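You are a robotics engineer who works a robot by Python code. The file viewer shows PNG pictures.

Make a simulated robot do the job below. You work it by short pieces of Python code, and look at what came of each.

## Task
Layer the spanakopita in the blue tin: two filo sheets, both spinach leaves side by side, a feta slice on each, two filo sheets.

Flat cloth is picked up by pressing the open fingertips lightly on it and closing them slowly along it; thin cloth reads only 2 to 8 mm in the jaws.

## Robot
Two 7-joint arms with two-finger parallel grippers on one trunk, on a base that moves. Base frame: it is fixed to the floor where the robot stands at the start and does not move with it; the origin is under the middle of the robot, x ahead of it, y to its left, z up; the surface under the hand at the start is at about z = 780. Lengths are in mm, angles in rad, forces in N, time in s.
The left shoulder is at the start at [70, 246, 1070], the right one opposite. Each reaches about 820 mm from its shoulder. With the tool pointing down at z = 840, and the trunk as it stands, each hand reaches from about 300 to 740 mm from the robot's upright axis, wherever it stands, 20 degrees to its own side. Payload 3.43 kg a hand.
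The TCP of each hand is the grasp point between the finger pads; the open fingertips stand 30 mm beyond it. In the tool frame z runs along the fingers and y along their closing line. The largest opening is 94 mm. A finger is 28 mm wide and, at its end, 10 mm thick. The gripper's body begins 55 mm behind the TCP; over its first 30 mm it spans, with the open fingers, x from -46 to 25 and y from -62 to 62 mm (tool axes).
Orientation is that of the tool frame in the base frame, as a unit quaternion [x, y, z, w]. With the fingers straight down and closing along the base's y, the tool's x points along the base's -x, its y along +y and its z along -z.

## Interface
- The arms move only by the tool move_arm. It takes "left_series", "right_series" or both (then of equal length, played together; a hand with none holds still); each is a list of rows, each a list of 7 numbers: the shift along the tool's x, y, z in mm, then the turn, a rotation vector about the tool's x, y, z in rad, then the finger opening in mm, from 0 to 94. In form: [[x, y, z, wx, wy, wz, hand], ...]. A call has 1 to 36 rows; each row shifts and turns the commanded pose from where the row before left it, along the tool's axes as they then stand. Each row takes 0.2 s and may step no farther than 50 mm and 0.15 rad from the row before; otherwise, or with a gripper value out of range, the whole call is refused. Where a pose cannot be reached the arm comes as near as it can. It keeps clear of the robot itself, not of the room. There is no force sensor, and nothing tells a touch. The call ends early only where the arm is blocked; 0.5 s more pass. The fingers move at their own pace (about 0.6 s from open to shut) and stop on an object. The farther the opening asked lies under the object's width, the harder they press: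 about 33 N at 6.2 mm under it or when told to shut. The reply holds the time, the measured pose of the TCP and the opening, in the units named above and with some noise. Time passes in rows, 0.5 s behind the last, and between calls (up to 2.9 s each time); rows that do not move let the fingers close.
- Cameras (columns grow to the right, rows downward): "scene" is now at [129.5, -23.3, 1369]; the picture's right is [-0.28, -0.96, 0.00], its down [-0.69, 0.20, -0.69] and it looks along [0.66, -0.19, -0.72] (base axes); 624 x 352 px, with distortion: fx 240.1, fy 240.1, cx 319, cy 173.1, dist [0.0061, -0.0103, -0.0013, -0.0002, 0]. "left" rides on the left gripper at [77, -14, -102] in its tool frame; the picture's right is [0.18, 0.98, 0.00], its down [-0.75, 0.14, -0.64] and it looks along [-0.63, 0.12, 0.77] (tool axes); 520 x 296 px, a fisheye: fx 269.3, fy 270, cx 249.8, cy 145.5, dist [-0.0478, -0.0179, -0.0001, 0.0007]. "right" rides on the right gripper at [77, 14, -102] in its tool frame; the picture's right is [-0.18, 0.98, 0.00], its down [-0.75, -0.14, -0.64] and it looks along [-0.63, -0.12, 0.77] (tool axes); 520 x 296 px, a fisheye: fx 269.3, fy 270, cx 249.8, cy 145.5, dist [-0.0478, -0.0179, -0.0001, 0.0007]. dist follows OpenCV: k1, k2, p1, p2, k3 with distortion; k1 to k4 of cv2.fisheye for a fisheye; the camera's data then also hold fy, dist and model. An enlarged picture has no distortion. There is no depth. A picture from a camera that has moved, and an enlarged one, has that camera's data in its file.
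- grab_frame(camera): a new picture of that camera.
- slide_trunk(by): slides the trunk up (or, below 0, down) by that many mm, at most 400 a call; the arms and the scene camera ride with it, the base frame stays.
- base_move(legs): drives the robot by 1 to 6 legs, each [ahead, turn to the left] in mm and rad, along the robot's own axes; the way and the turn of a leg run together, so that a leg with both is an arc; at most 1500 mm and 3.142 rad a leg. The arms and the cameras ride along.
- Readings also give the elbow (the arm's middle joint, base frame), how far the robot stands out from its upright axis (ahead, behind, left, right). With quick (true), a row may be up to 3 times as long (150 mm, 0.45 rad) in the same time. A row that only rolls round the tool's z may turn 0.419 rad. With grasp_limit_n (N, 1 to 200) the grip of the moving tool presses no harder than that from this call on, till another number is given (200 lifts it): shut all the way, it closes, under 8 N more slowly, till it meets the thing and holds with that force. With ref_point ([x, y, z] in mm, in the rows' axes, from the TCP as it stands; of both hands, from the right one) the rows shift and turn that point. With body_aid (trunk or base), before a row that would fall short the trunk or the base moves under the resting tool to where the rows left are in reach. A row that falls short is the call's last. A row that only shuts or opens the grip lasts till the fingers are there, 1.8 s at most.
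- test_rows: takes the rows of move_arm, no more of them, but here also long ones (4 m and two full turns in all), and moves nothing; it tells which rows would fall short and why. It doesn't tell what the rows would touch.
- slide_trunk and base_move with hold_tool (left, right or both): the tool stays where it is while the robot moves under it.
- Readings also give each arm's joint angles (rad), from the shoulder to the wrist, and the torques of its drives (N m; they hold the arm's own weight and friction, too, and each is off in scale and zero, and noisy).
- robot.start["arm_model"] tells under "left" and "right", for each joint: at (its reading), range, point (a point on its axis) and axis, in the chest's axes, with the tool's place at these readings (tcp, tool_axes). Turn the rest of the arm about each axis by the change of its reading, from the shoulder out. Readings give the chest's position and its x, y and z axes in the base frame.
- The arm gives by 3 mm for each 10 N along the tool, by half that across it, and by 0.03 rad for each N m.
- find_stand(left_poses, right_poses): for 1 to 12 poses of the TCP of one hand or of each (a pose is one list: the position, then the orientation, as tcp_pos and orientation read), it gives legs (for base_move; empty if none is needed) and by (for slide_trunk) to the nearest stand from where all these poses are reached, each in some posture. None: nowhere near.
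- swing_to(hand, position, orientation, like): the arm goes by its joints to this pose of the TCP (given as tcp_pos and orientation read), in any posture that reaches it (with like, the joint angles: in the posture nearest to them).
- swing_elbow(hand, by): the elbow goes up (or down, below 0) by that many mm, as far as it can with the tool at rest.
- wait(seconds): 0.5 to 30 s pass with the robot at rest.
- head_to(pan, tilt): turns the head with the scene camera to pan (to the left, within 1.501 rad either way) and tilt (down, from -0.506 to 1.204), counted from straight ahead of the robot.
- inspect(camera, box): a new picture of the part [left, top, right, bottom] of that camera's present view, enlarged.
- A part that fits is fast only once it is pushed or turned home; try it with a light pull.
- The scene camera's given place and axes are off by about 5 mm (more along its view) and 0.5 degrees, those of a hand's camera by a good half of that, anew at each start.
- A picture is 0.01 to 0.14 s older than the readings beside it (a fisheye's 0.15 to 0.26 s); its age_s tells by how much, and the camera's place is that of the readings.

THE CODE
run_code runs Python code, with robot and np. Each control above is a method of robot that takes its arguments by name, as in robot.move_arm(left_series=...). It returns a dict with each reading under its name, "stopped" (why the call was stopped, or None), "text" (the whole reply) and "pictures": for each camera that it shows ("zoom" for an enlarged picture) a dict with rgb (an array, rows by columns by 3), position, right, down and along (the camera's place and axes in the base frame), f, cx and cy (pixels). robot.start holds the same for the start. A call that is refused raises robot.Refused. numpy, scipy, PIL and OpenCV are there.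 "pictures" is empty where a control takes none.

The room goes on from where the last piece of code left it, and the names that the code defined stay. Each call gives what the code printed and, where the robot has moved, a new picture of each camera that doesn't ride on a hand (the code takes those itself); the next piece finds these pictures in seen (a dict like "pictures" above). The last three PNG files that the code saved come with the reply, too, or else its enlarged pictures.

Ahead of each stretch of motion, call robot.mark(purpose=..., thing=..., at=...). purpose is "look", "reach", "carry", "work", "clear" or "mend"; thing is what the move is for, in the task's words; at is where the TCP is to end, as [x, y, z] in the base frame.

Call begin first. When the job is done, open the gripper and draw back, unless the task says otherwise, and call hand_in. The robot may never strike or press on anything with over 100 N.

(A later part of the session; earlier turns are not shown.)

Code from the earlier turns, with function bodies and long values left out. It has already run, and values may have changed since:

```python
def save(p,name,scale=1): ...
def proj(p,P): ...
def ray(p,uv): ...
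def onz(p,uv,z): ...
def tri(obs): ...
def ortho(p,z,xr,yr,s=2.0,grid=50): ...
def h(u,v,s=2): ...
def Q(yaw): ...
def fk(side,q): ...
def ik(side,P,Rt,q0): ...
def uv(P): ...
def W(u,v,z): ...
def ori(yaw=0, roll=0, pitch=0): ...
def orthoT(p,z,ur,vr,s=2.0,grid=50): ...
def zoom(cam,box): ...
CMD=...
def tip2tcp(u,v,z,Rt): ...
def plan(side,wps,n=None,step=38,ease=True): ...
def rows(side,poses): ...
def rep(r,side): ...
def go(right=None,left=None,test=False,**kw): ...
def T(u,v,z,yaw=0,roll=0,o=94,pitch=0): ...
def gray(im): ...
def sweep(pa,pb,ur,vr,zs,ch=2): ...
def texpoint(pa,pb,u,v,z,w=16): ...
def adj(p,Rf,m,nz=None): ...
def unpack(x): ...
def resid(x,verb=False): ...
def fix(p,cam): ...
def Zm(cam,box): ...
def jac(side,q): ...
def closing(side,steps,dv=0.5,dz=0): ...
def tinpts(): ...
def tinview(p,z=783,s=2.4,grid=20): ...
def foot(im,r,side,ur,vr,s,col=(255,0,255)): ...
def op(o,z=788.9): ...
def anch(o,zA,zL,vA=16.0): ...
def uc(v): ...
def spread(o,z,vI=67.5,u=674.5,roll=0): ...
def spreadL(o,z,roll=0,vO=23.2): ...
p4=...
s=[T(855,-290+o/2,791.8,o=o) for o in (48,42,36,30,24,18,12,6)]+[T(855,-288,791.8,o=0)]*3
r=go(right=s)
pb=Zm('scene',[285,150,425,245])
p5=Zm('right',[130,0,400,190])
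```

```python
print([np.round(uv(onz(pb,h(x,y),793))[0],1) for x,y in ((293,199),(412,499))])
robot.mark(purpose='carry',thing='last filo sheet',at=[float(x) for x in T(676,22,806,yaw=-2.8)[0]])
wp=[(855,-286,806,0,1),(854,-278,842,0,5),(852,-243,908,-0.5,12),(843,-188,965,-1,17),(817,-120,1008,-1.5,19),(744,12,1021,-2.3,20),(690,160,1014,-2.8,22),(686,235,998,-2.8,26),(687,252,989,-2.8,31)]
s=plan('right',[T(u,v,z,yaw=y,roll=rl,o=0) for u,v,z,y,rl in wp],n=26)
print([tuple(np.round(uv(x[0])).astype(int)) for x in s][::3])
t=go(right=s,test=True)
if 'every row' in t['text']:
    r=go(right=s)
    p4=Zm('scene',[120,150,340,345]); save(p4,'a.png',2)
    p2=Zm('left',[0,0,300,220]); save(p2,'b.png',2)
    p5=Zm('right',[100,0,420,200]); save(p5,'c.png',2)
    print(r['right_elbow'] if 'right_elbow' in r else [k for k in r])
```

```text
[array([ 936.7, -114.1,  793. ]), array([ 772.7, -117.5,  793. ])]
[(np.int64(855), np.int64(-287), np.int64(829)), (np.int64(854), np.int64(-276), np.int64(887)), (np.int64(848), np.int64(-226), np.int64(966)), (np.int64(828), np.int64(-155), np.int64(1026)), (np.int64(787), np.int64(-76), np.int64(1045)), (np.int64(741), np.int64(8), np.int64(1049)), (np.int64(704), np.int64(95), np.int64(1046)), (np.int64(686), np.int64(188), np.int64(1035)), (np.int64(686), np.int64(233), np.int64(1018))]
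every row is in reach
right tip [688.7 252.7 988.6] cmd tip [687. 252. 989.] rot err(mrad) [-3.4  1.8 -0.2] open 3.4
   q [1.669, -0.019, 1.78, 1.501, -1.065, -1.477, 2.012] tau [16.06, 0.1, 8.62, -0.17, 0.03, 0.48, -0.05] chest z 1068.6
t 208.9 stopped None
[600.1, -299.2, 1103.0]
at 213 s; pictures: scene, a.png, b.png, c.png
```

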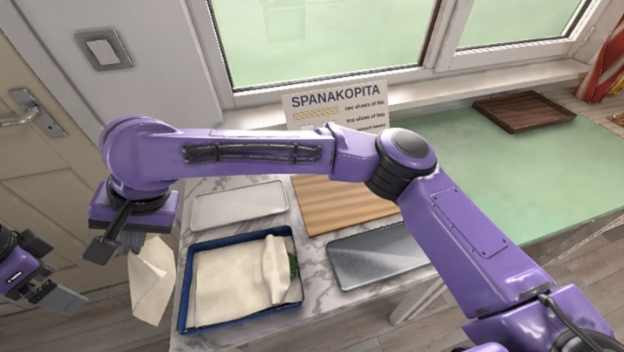

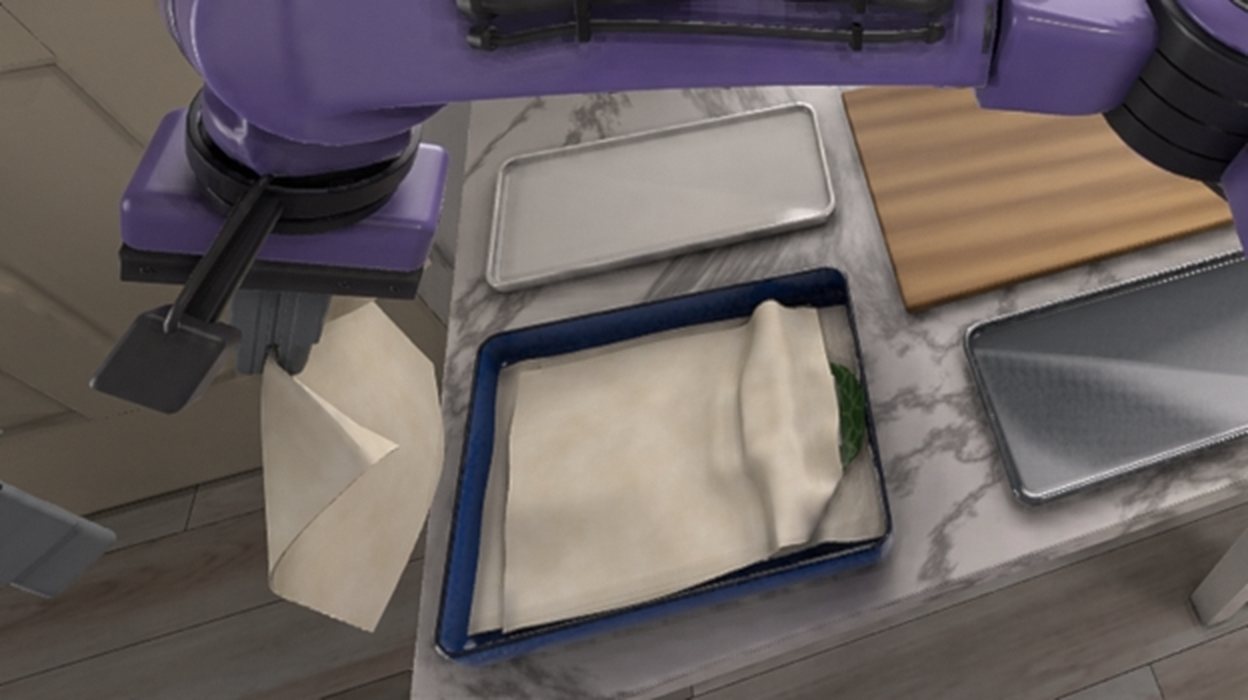

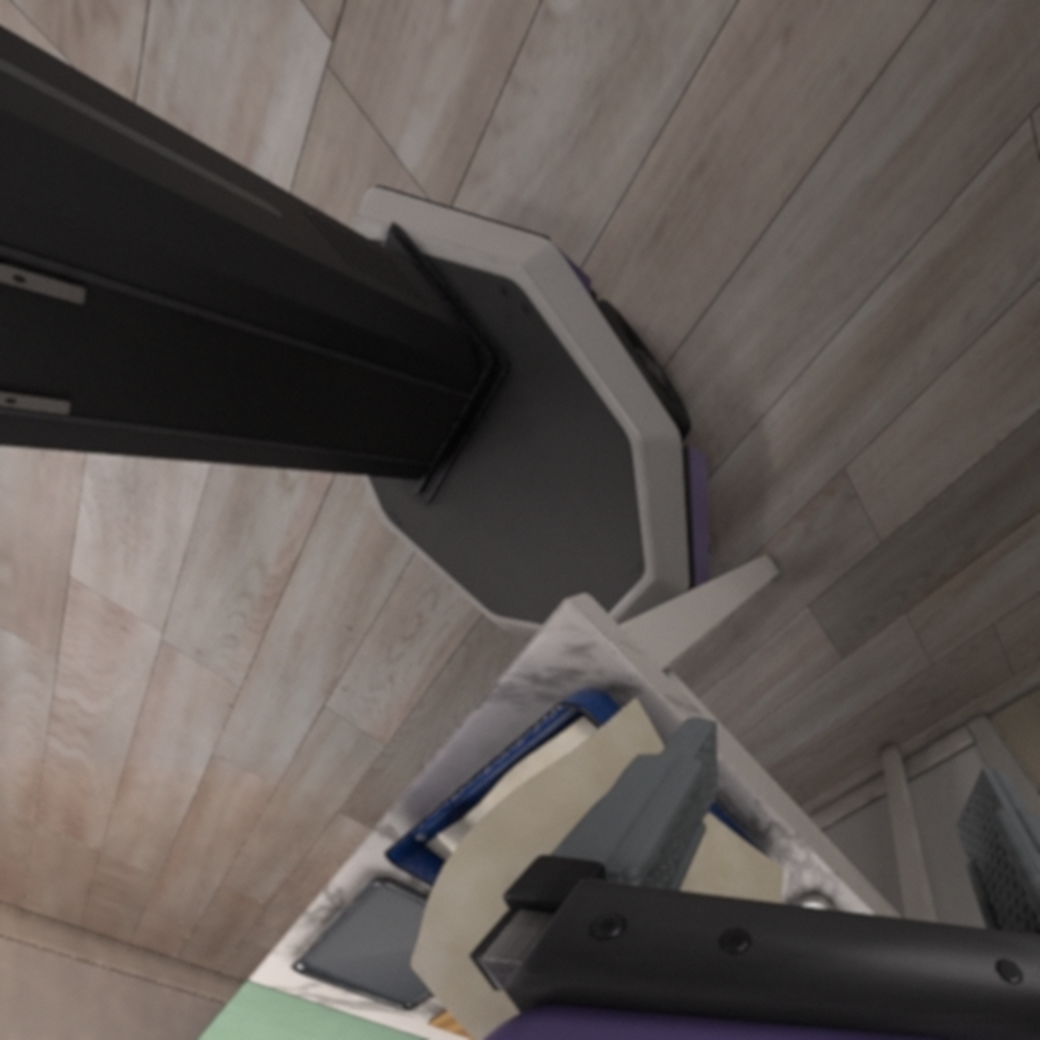

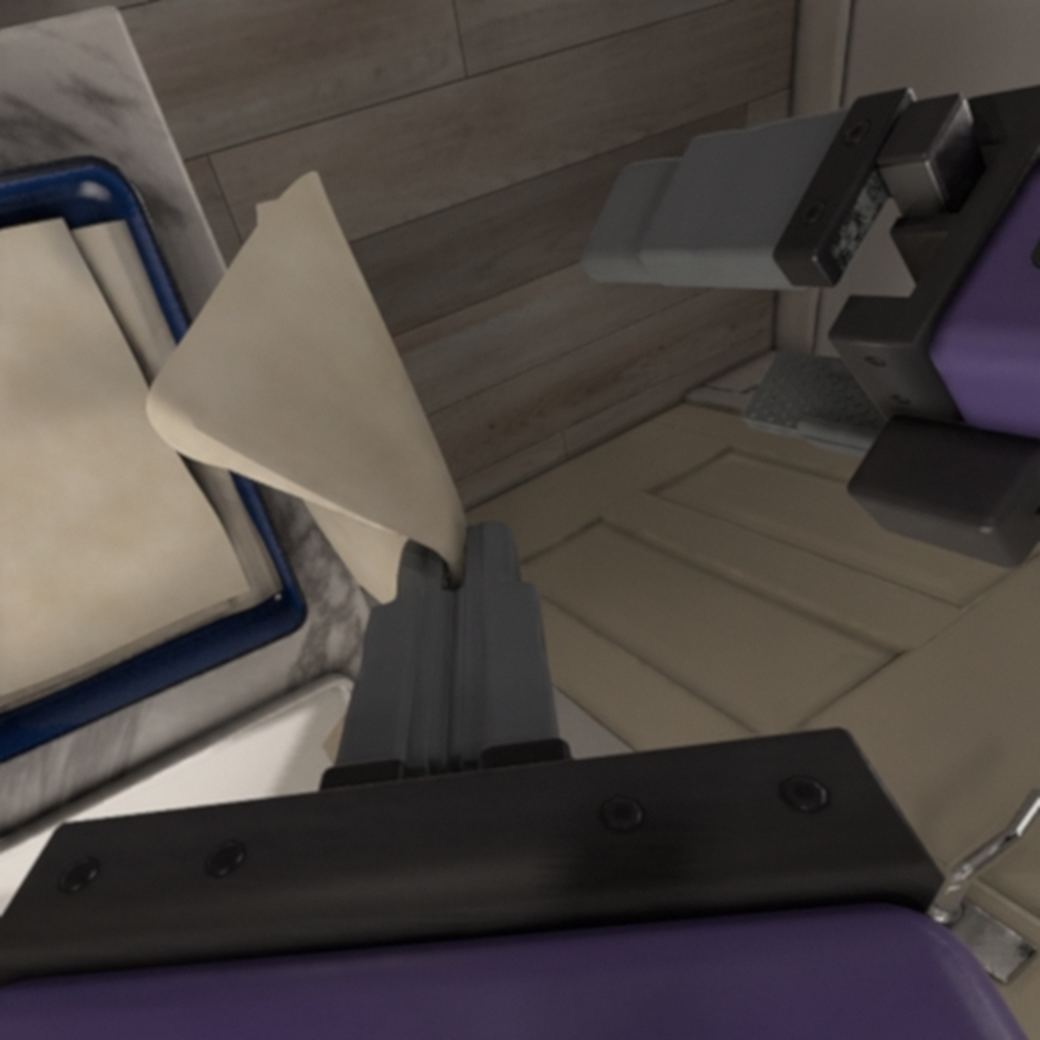

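```python
def tr(L):
    o=tri(L)
    return o
for name,L in (('near low',[(p4,h(373,631)),(p2,h(636,699))]),('far low',[(p4,h(435,365)),(p2,h(782,863))]),('near up',[(p4,h(398,447)),(p5,h(150,405))]),('near side',[(p4,h(272,588)),(p5,h(315,172))])):
    o=tr(L)
    try: print(name,np.round(uv(o[0]),1),np.round(o[1],1))
    except Exception as e: print(name,o)
```

```text
near low [612.3 278.1 816.9] [[ 1.1 -3.1]
 [-1.3 -2.4]]
far low [766.2 263.2 818.4] [[-0.1 -0.9]
 [-0.4 -0.6]]
near up [635.2 207.2 961.8] [[ 0.1 -0.1]
 [ 0.  -0.2]]
near side [607.2 274.2 916.7] [[ 3.4 -2. ]
 [ 3.4 -4.3]]
at 213 s; pictures: none, as the robot has not moved
```

```python
robot.mark(purpose='carry',thing='last filo sheet',at=[float(x) for x in T(uc(62)+1,62,846,yaw=-2.8,roll=8)[0]])
wp=[(249,968,32),(225,946,33),(185,918,33),(140,888,31),(100,863,22),(62,846,8)]
s=plan('right',[T(uc(v)+1,v,z,yaw=-2.8,roll=rl,o=0) for v,z,rl in wp],n=15)
t=go(right=s,test=True)
if 'every row' in t['text']:
    r=go(right=s)
    p4=Zm('scene',[160,215,330,345]); save(p4,'a.png',2)
    p2=Zm('left',[30,60,200,190]); save(p2,'b.png',2)
    p5=Zm('right',[100,0,420,200]); save(p5,'c.png',2)
```

```text
every row is in reach
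right tip [679.3  60.8 843.7] cmd tip [677.5  62.  846. ] rot err(mrad) [ 5.4  0.6 -0.9] open 3.4
   q [1.599, 0.391, 1.522, 1.925, -1.061, -1.653, 2.08] tau [16.4, -1.5, 7.87, -0.28, 0.2, -0.15, 0.07] chest z 1069.6
t 216.2 stopped None
at 217 s; pictures: scene, a.png, b.png, c.png
```

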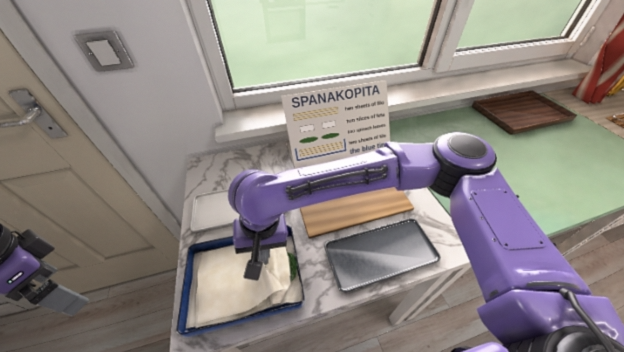

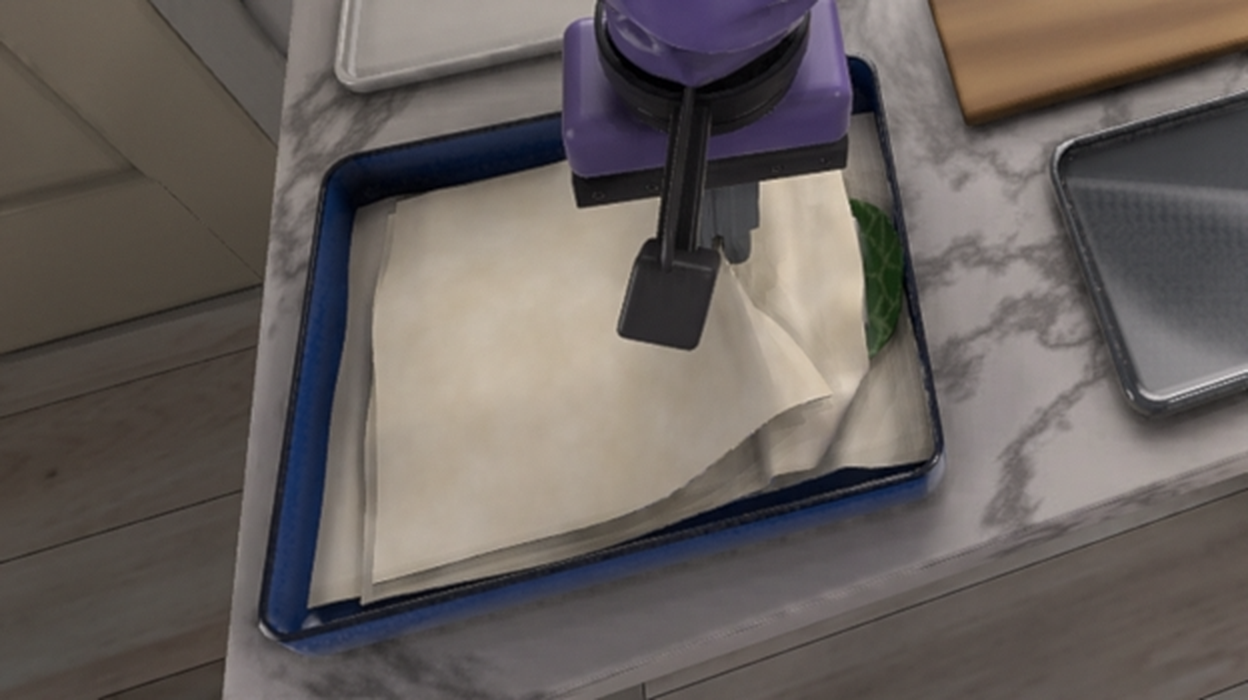

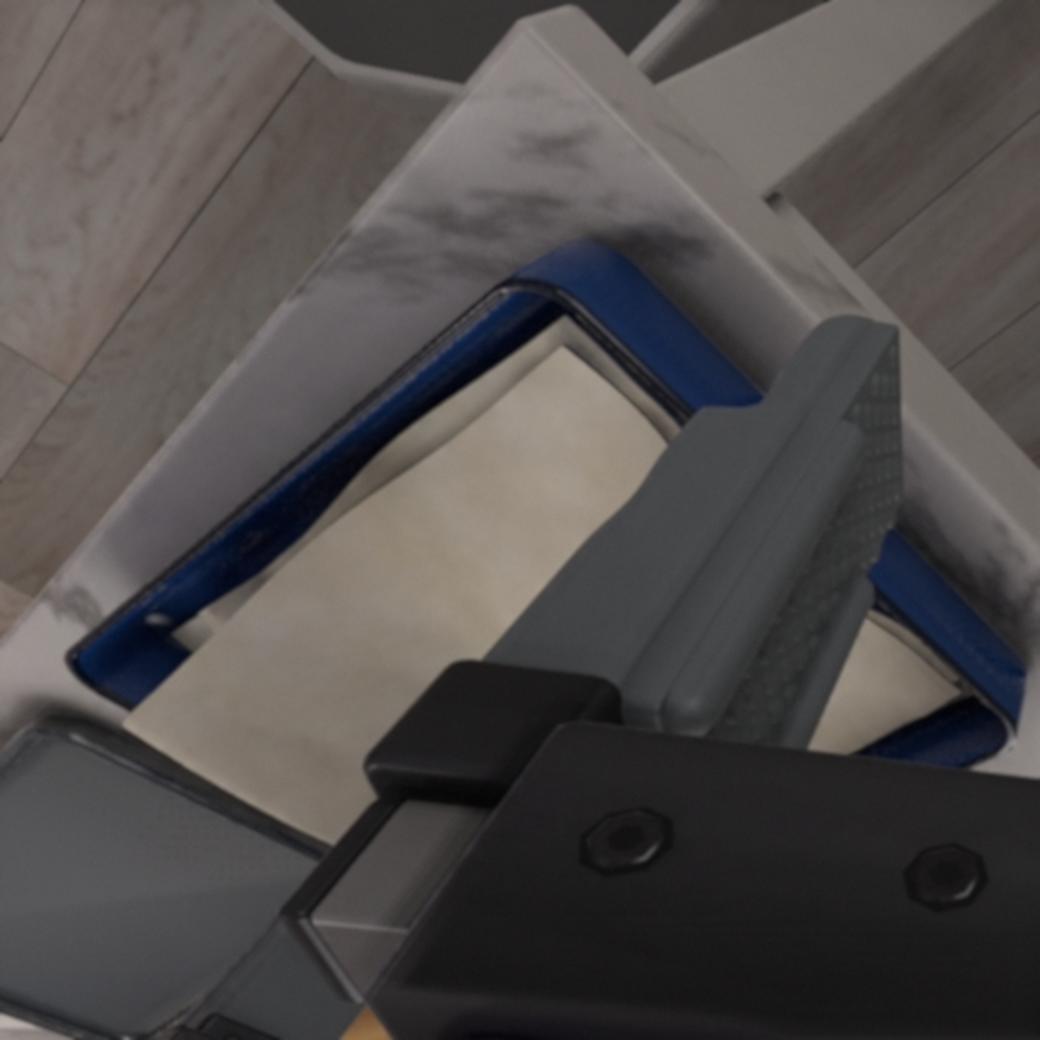

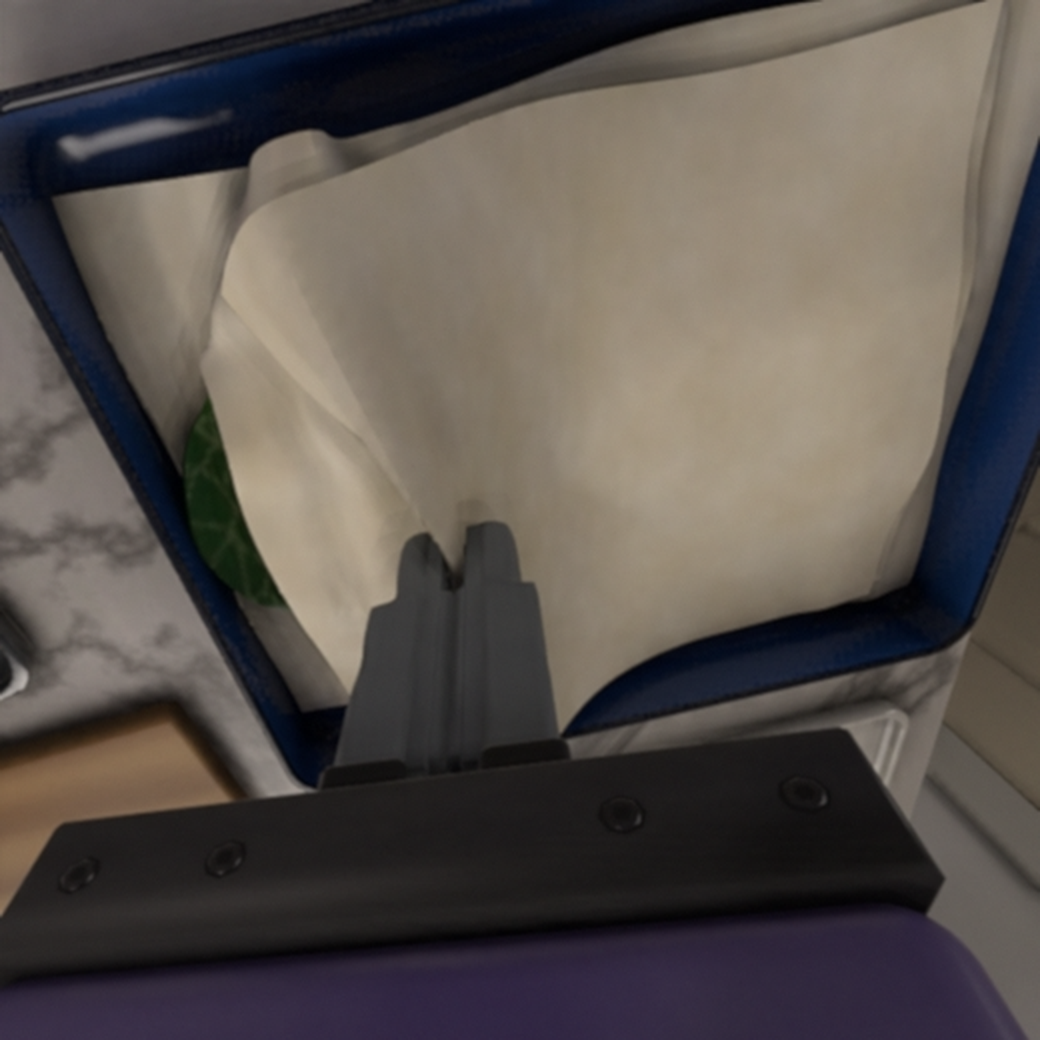

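```python
o=tri([(p4,h(830,397)),(p5,h(220,295))]); print('near-right corner',np.round(uv(o[0]),1),np.round(o[1],1))
o=tri([(p4,h(372,585)),(p5,h(1001,1)),(p2,h(560,346))]); print('near-left corner',np.round(uv(o[0]),1),np.round(o[1],1))
print('far-left',np.round(uv(onz(p4,h(396,201),790))[0],1), np.round(uv(onz(p5,h(873,596),790))[0],1))
p7=Zm('scene',[250,245,295,300]); save(p7,'a.png',2)
p8=Zm('right',[170,20,290,130]); save(p8,'b.png',2)
```

```text
near-right corner [611.1  30.  819.4] [[ 1.5 -2.5]
 [ 2.  -4.9]]
near-left corner [604.2 213.4 792.4] [[ 2.8 -5.1]
 [ 3.4 -3.2]
 [-1.7 -4.8]]
far-left [764.9 213.9 790. ] [767.3 212.9 790. ]
at 217 s; pictures: a.png, b.png
```

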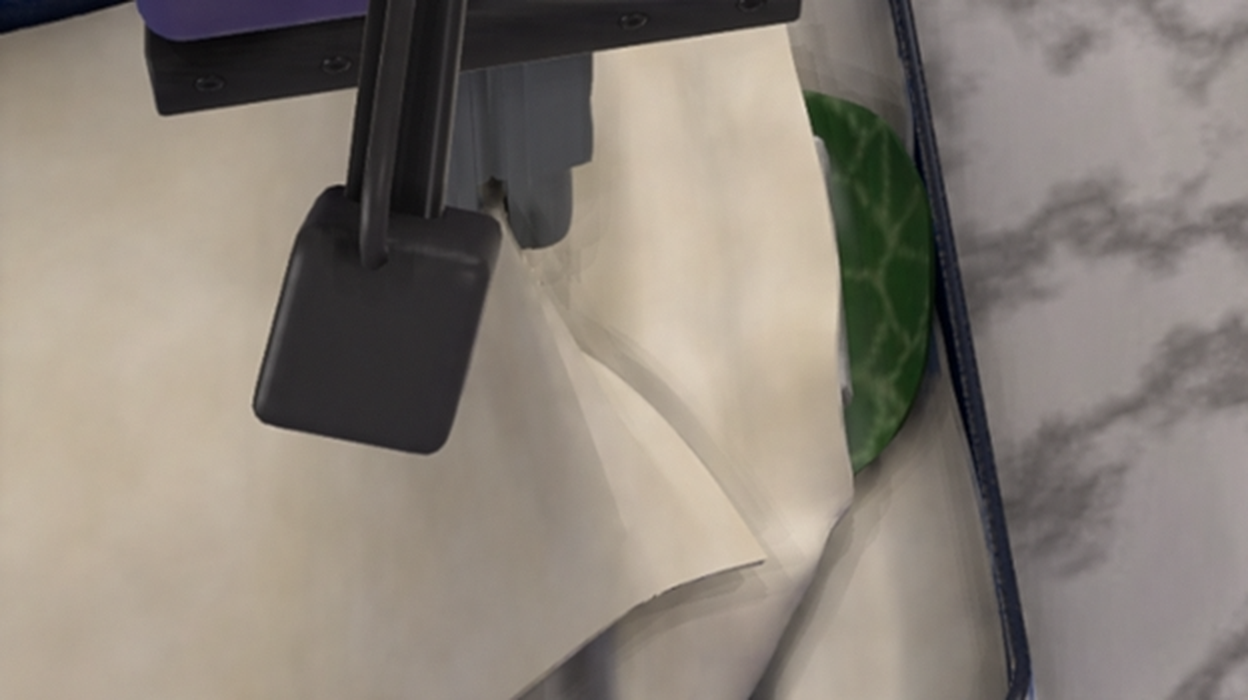

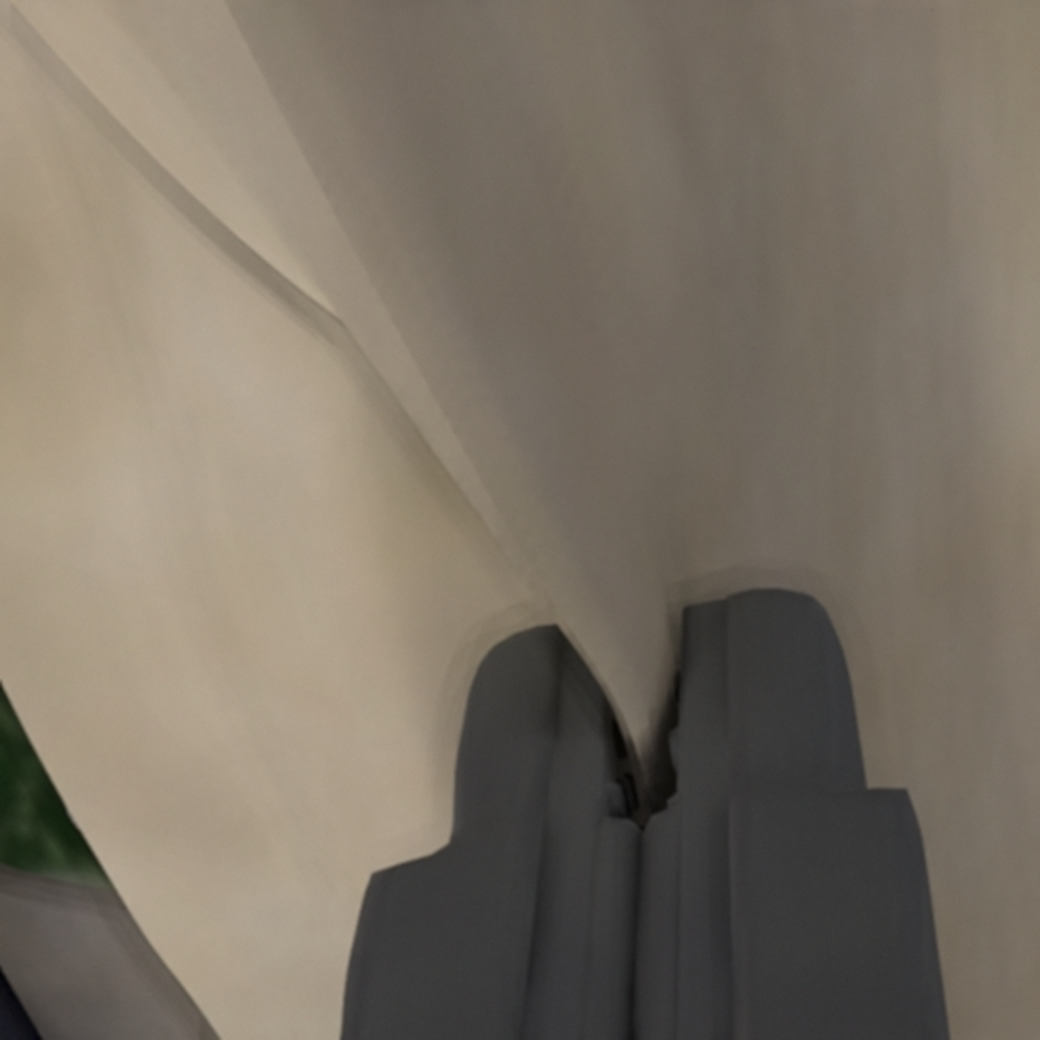

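```python
robot.mark(purpose='carry',thing='last filo sheet',at=[float(x) for x in T(uc(28)-1,28,805,yaw=-2.8)[0]])
wp=[(55,844,3),(45,840,-4),(35,836,-11),(26,832,-18),(20,827,-24),(17.5,822,-27),(18,818,-27),(21,814,-24),(24.5,810.5,-18),(27,807.8,-11),(28,806,-5),(28,805,0)]
s=[T(uc(v)-0.5,v,z,yaw=-2.8,roll=rl,o=0) for v,z,rl in wp]
t=go(right=s,test=True)
if 'every row' in t['text']:
    r=go(right=s)
    p4=Zm('scene',[160,215,330,345]); save(p4,'a.png',2)
    p6=Zm('scene',[255,240,315,310]); save(p6,'b.png',2)
    p5=Zm('right',[130,0,400,190]); save(p5,'c.png',2)
```

```text
every row is in reach
right tip [675.6  27.7 804.6] cmd tip [674.4  28.  805. ] rot err(mrad) [-2.1  1.9 -4.4] open 3.4
   q [1.587, 0.384, 1.421, 1.92, -1.079, -1.719, 2.115] tau [15.17, -0.9, 8.0, 0.59, 0.05, 0.05, -0.06] chest z 1072.9
t 219.4 stopped None
at 219 s; pictures: scene, a.png, b.png, c.png
```

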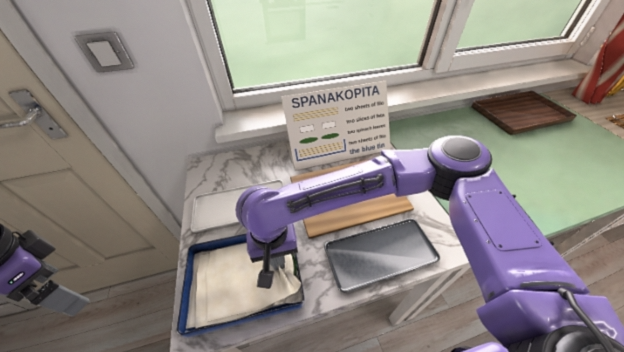

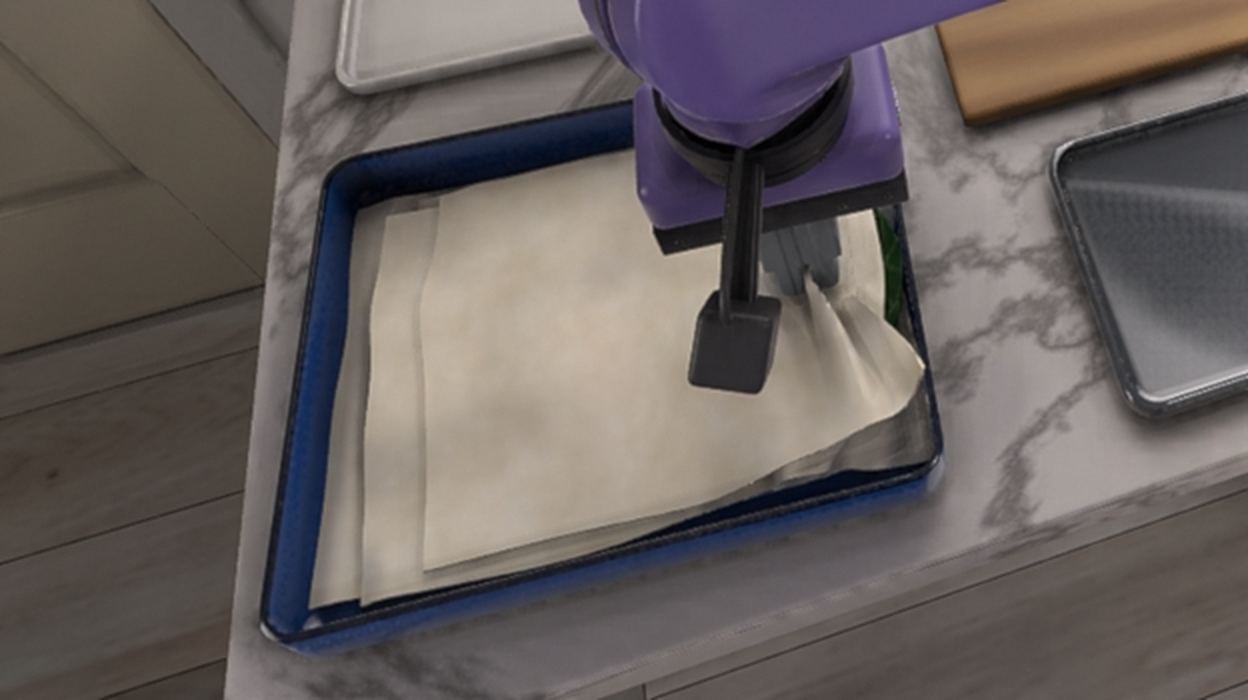

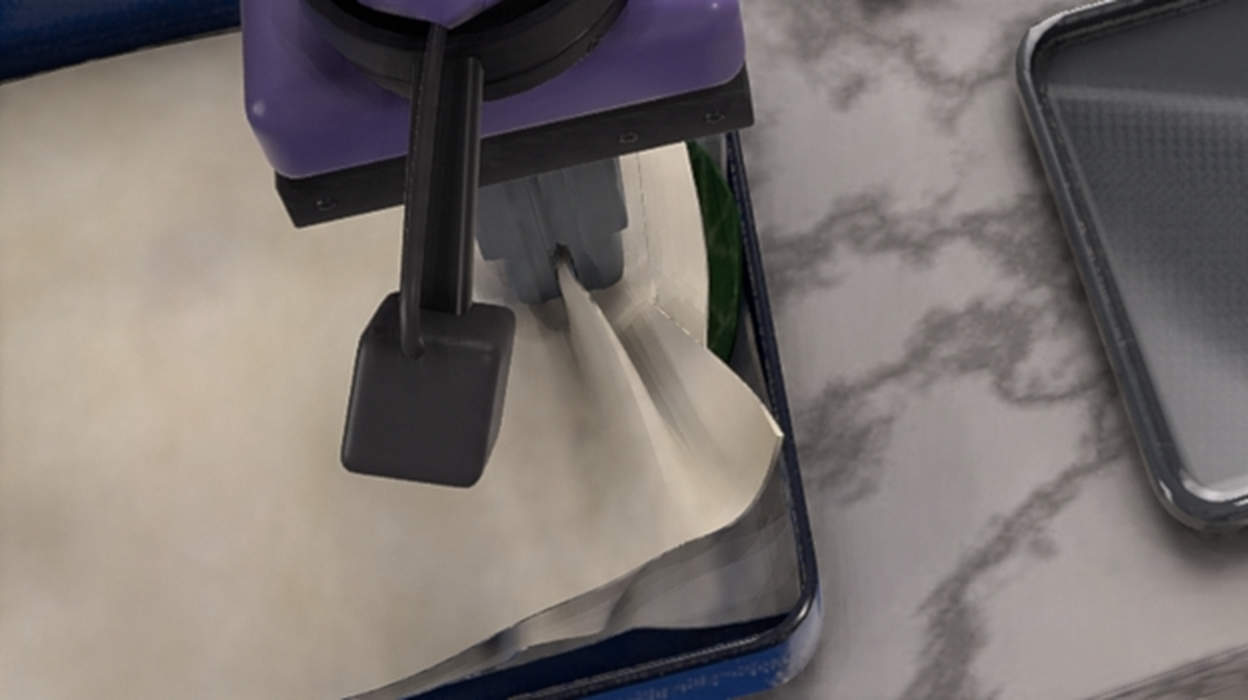

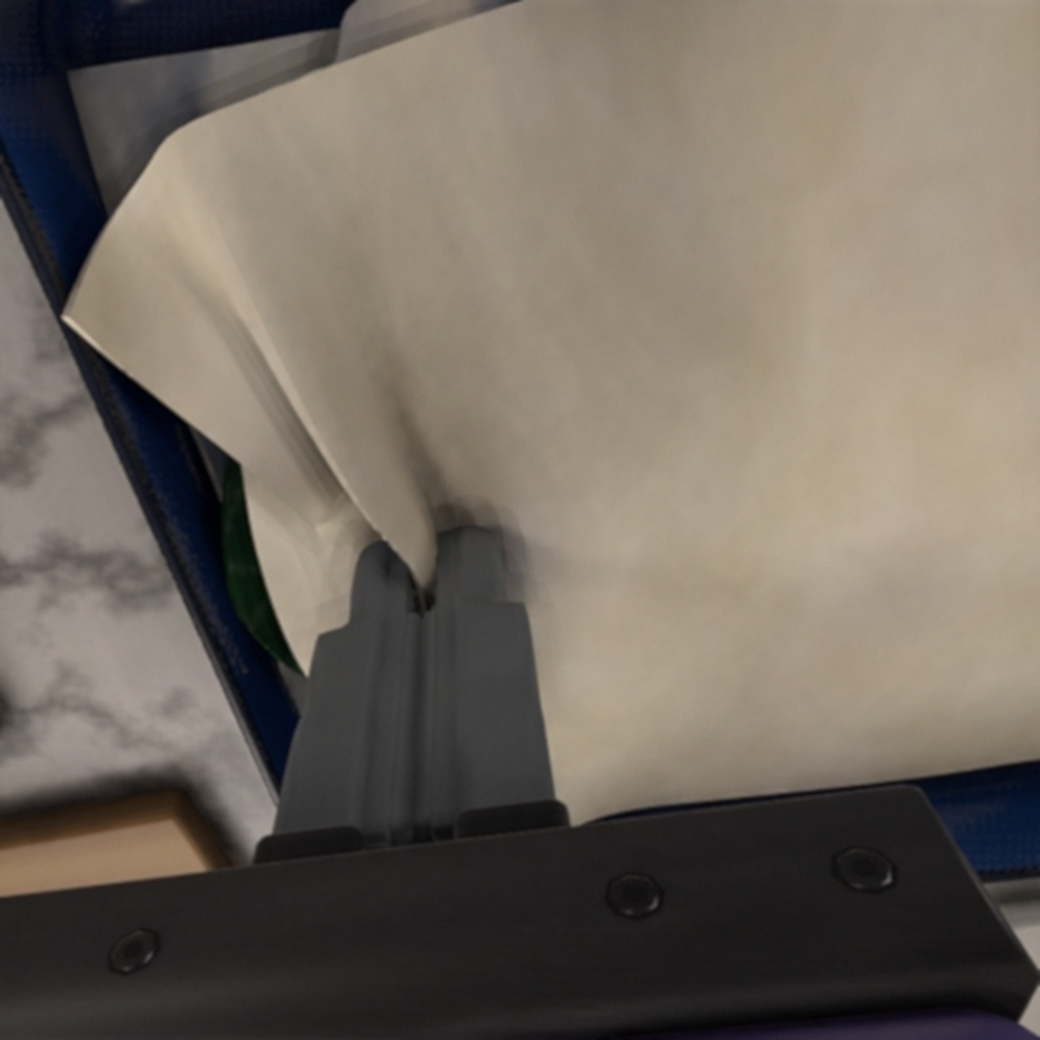

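```python
def sp(vO,vI,z,roll=-0.3):
    v=(vO+vI)/2; return T(uc(v)-0.5,v,z,yaw=-2.8,roll=roll,o=vI-vO)
robot.mark(purpose='work',thing='last filo sheet (smooth the pinch)',at=[float(x) for x in sp(19,60,801)[0]])
s=[T(uc(28)-0.5,28,802.5,yaw=-2.8,o=0),T(uc(28)-0.5,28,800.8,yaw=-2.8,o=0),T(uc(28)-0.5,28,800.8,yaw=-2.8,o=0)]
s+=[sp(a,b,800.8) for a,b in ((25,33),(24,37.5),(23,42),(22,46.5),(21,51),(20,55))]
r=go(right=s)
p4=Zm('scene',[160,215,330,345]); save(p4,'a.png',2)
p6=Zm('scene',[255,240,315,310]); save(p6,'b.png',2)
p5=Zm('right',[130,0,400,190]); save(p5,'c.png',2)
```

```text
right tip [675.7  35.6 802.6] cmd tip [674.8  37.5 800.8] rot err(mrad) [-0.6 -2.7  1.5] open 35.2
   q [1.587, 0.351, 1.424, 1.895, -1.073, -1.73, 2.124] tau [14.57, -2.37, 6.75, -0.06, 0.07, 0.17, 0.03] chest z 1068.2
t 221.5 stopped None
at 222 s; pictures: scene, a.png, b.png, c.png
```

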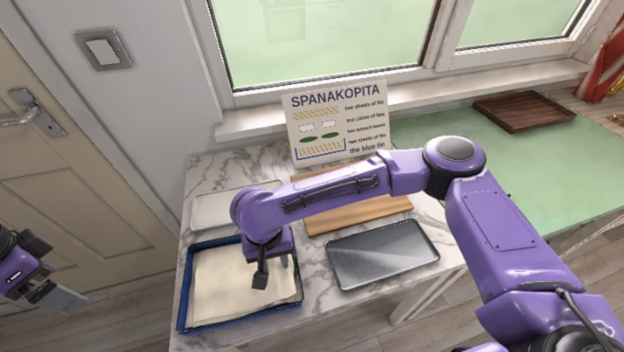

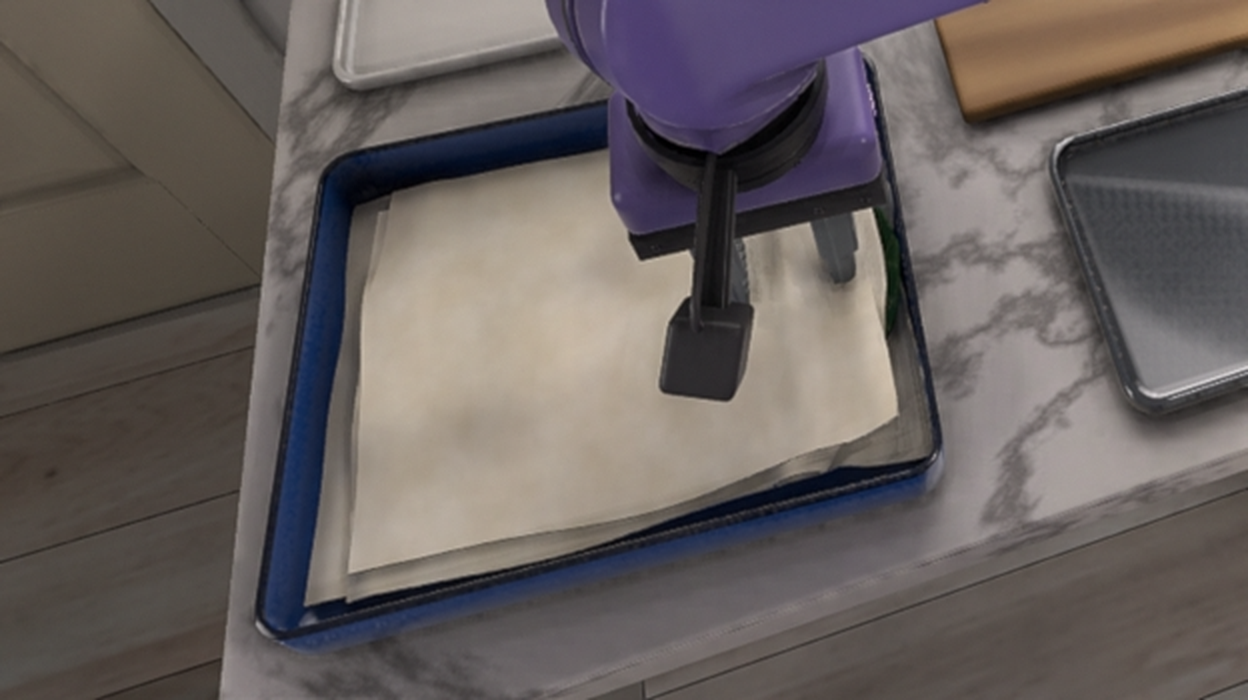

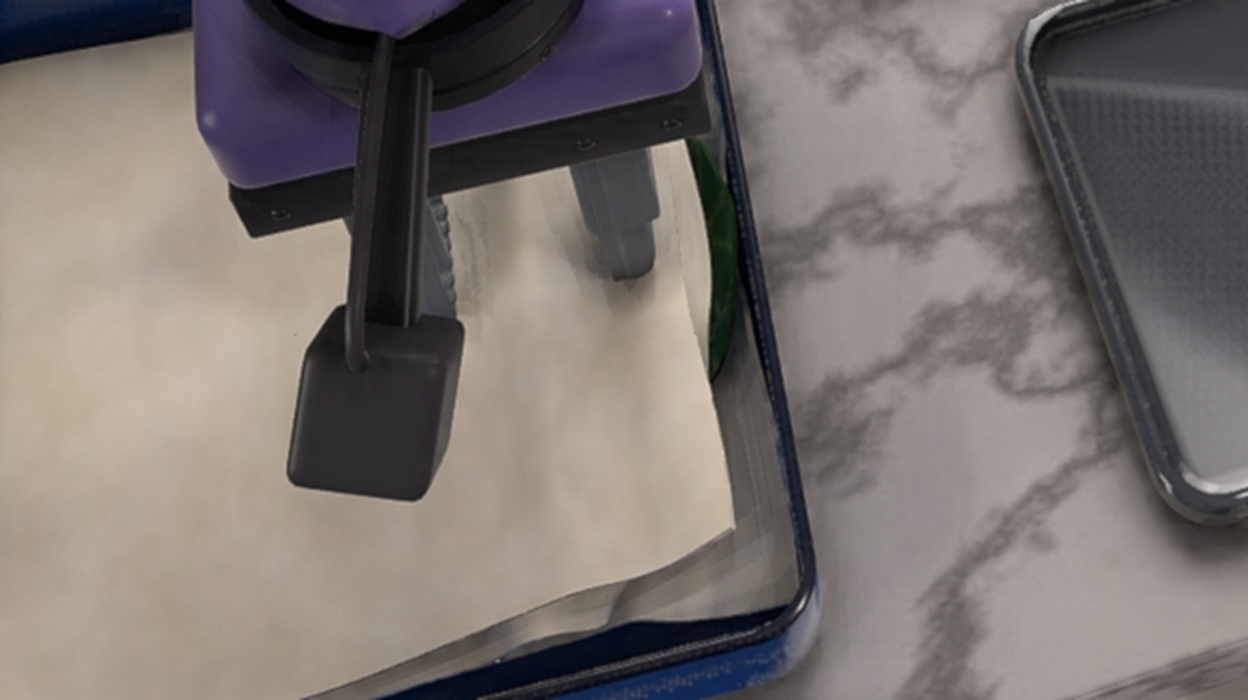

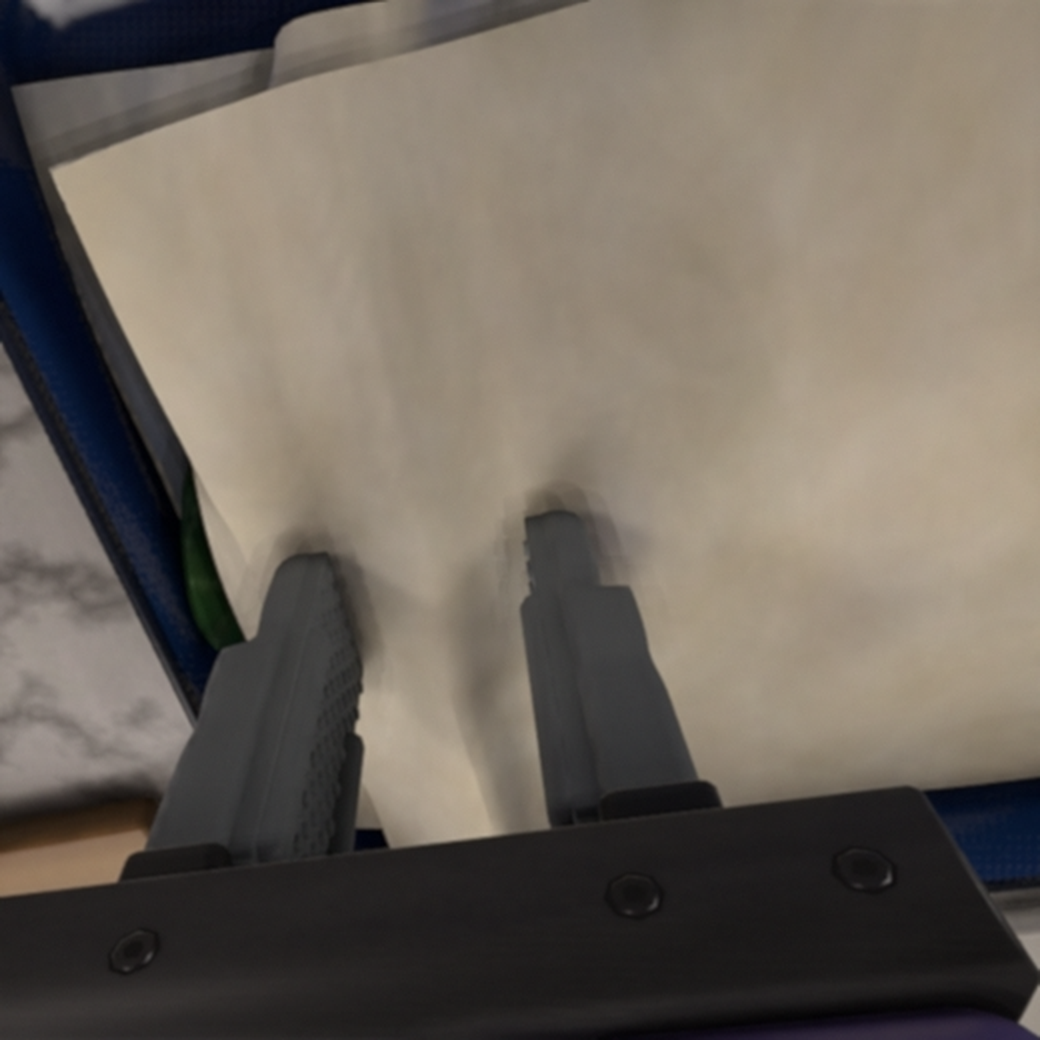

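```python
s=[sp(19.5,59,800.8),sp(19.5,59,800.8)]
r=go(right=s)
robot.mark(purpose='clear',thing='last filo sheet',at=[float(x) for x in T(640,-130,960,yaw=-2.8)[0]])
s=[sp(19.5,59,808,0),sp(19.5,59,825,0)]
r0=dict(CMD)
CMD['right']=s[-1]
s2=plan('right',[T(672,25,870,yaw=-2.8,o=55),T(660,-40,930,yaw=-2.8,o=80),T(640,-130,960,yaw=-2.8,o=94)],n=7)
CMD['right']=r0['right']
s=s+s2
t=go(right=s,test=True)
if 'every row' in t['text']:
    r=go(right=s)
    p4=Zm('scene',[160,215,330,345]); save(p4,'a.png',2)
    p2=Zm('left',[30,60,200,190]); save(p2,'b.png',2)
    p5=Zm('right',[250,0,520,200]); save(p5,'c.png',2)
```

```text
right tip [676.9  39.9 802.9] cmd tip [674.9  39.2 800.8] rot err(mrad) [-2.8 -0.8  1.5] open 39.3
   q [1.588, 0.342, 1.424, 1.888, -1.068, -1.731, 2.124] tau [14.89, -1.98, 6.77, -0.22, -0.02, 0.02, 0.07] chest z 1068.2
t 222.0 stopped None
every row is in reach
right tip [ 642.6 -128.5  959.9] cmd tip [ 640. -130.  960.] rot err(mrad) [ 0.   0.  -0.5] open 93.8
   q [1.957, 0.972, 1.555, 2.265, -0.525, -2.042, 2.04] tau [12.83, -3.3, 6.31, -2.53, 0.23, -0.22, 0.04] chest z 1068.3
t 224.5 stopped None
at 224 s; pictures: scene, a.png, b.png, c.png
```

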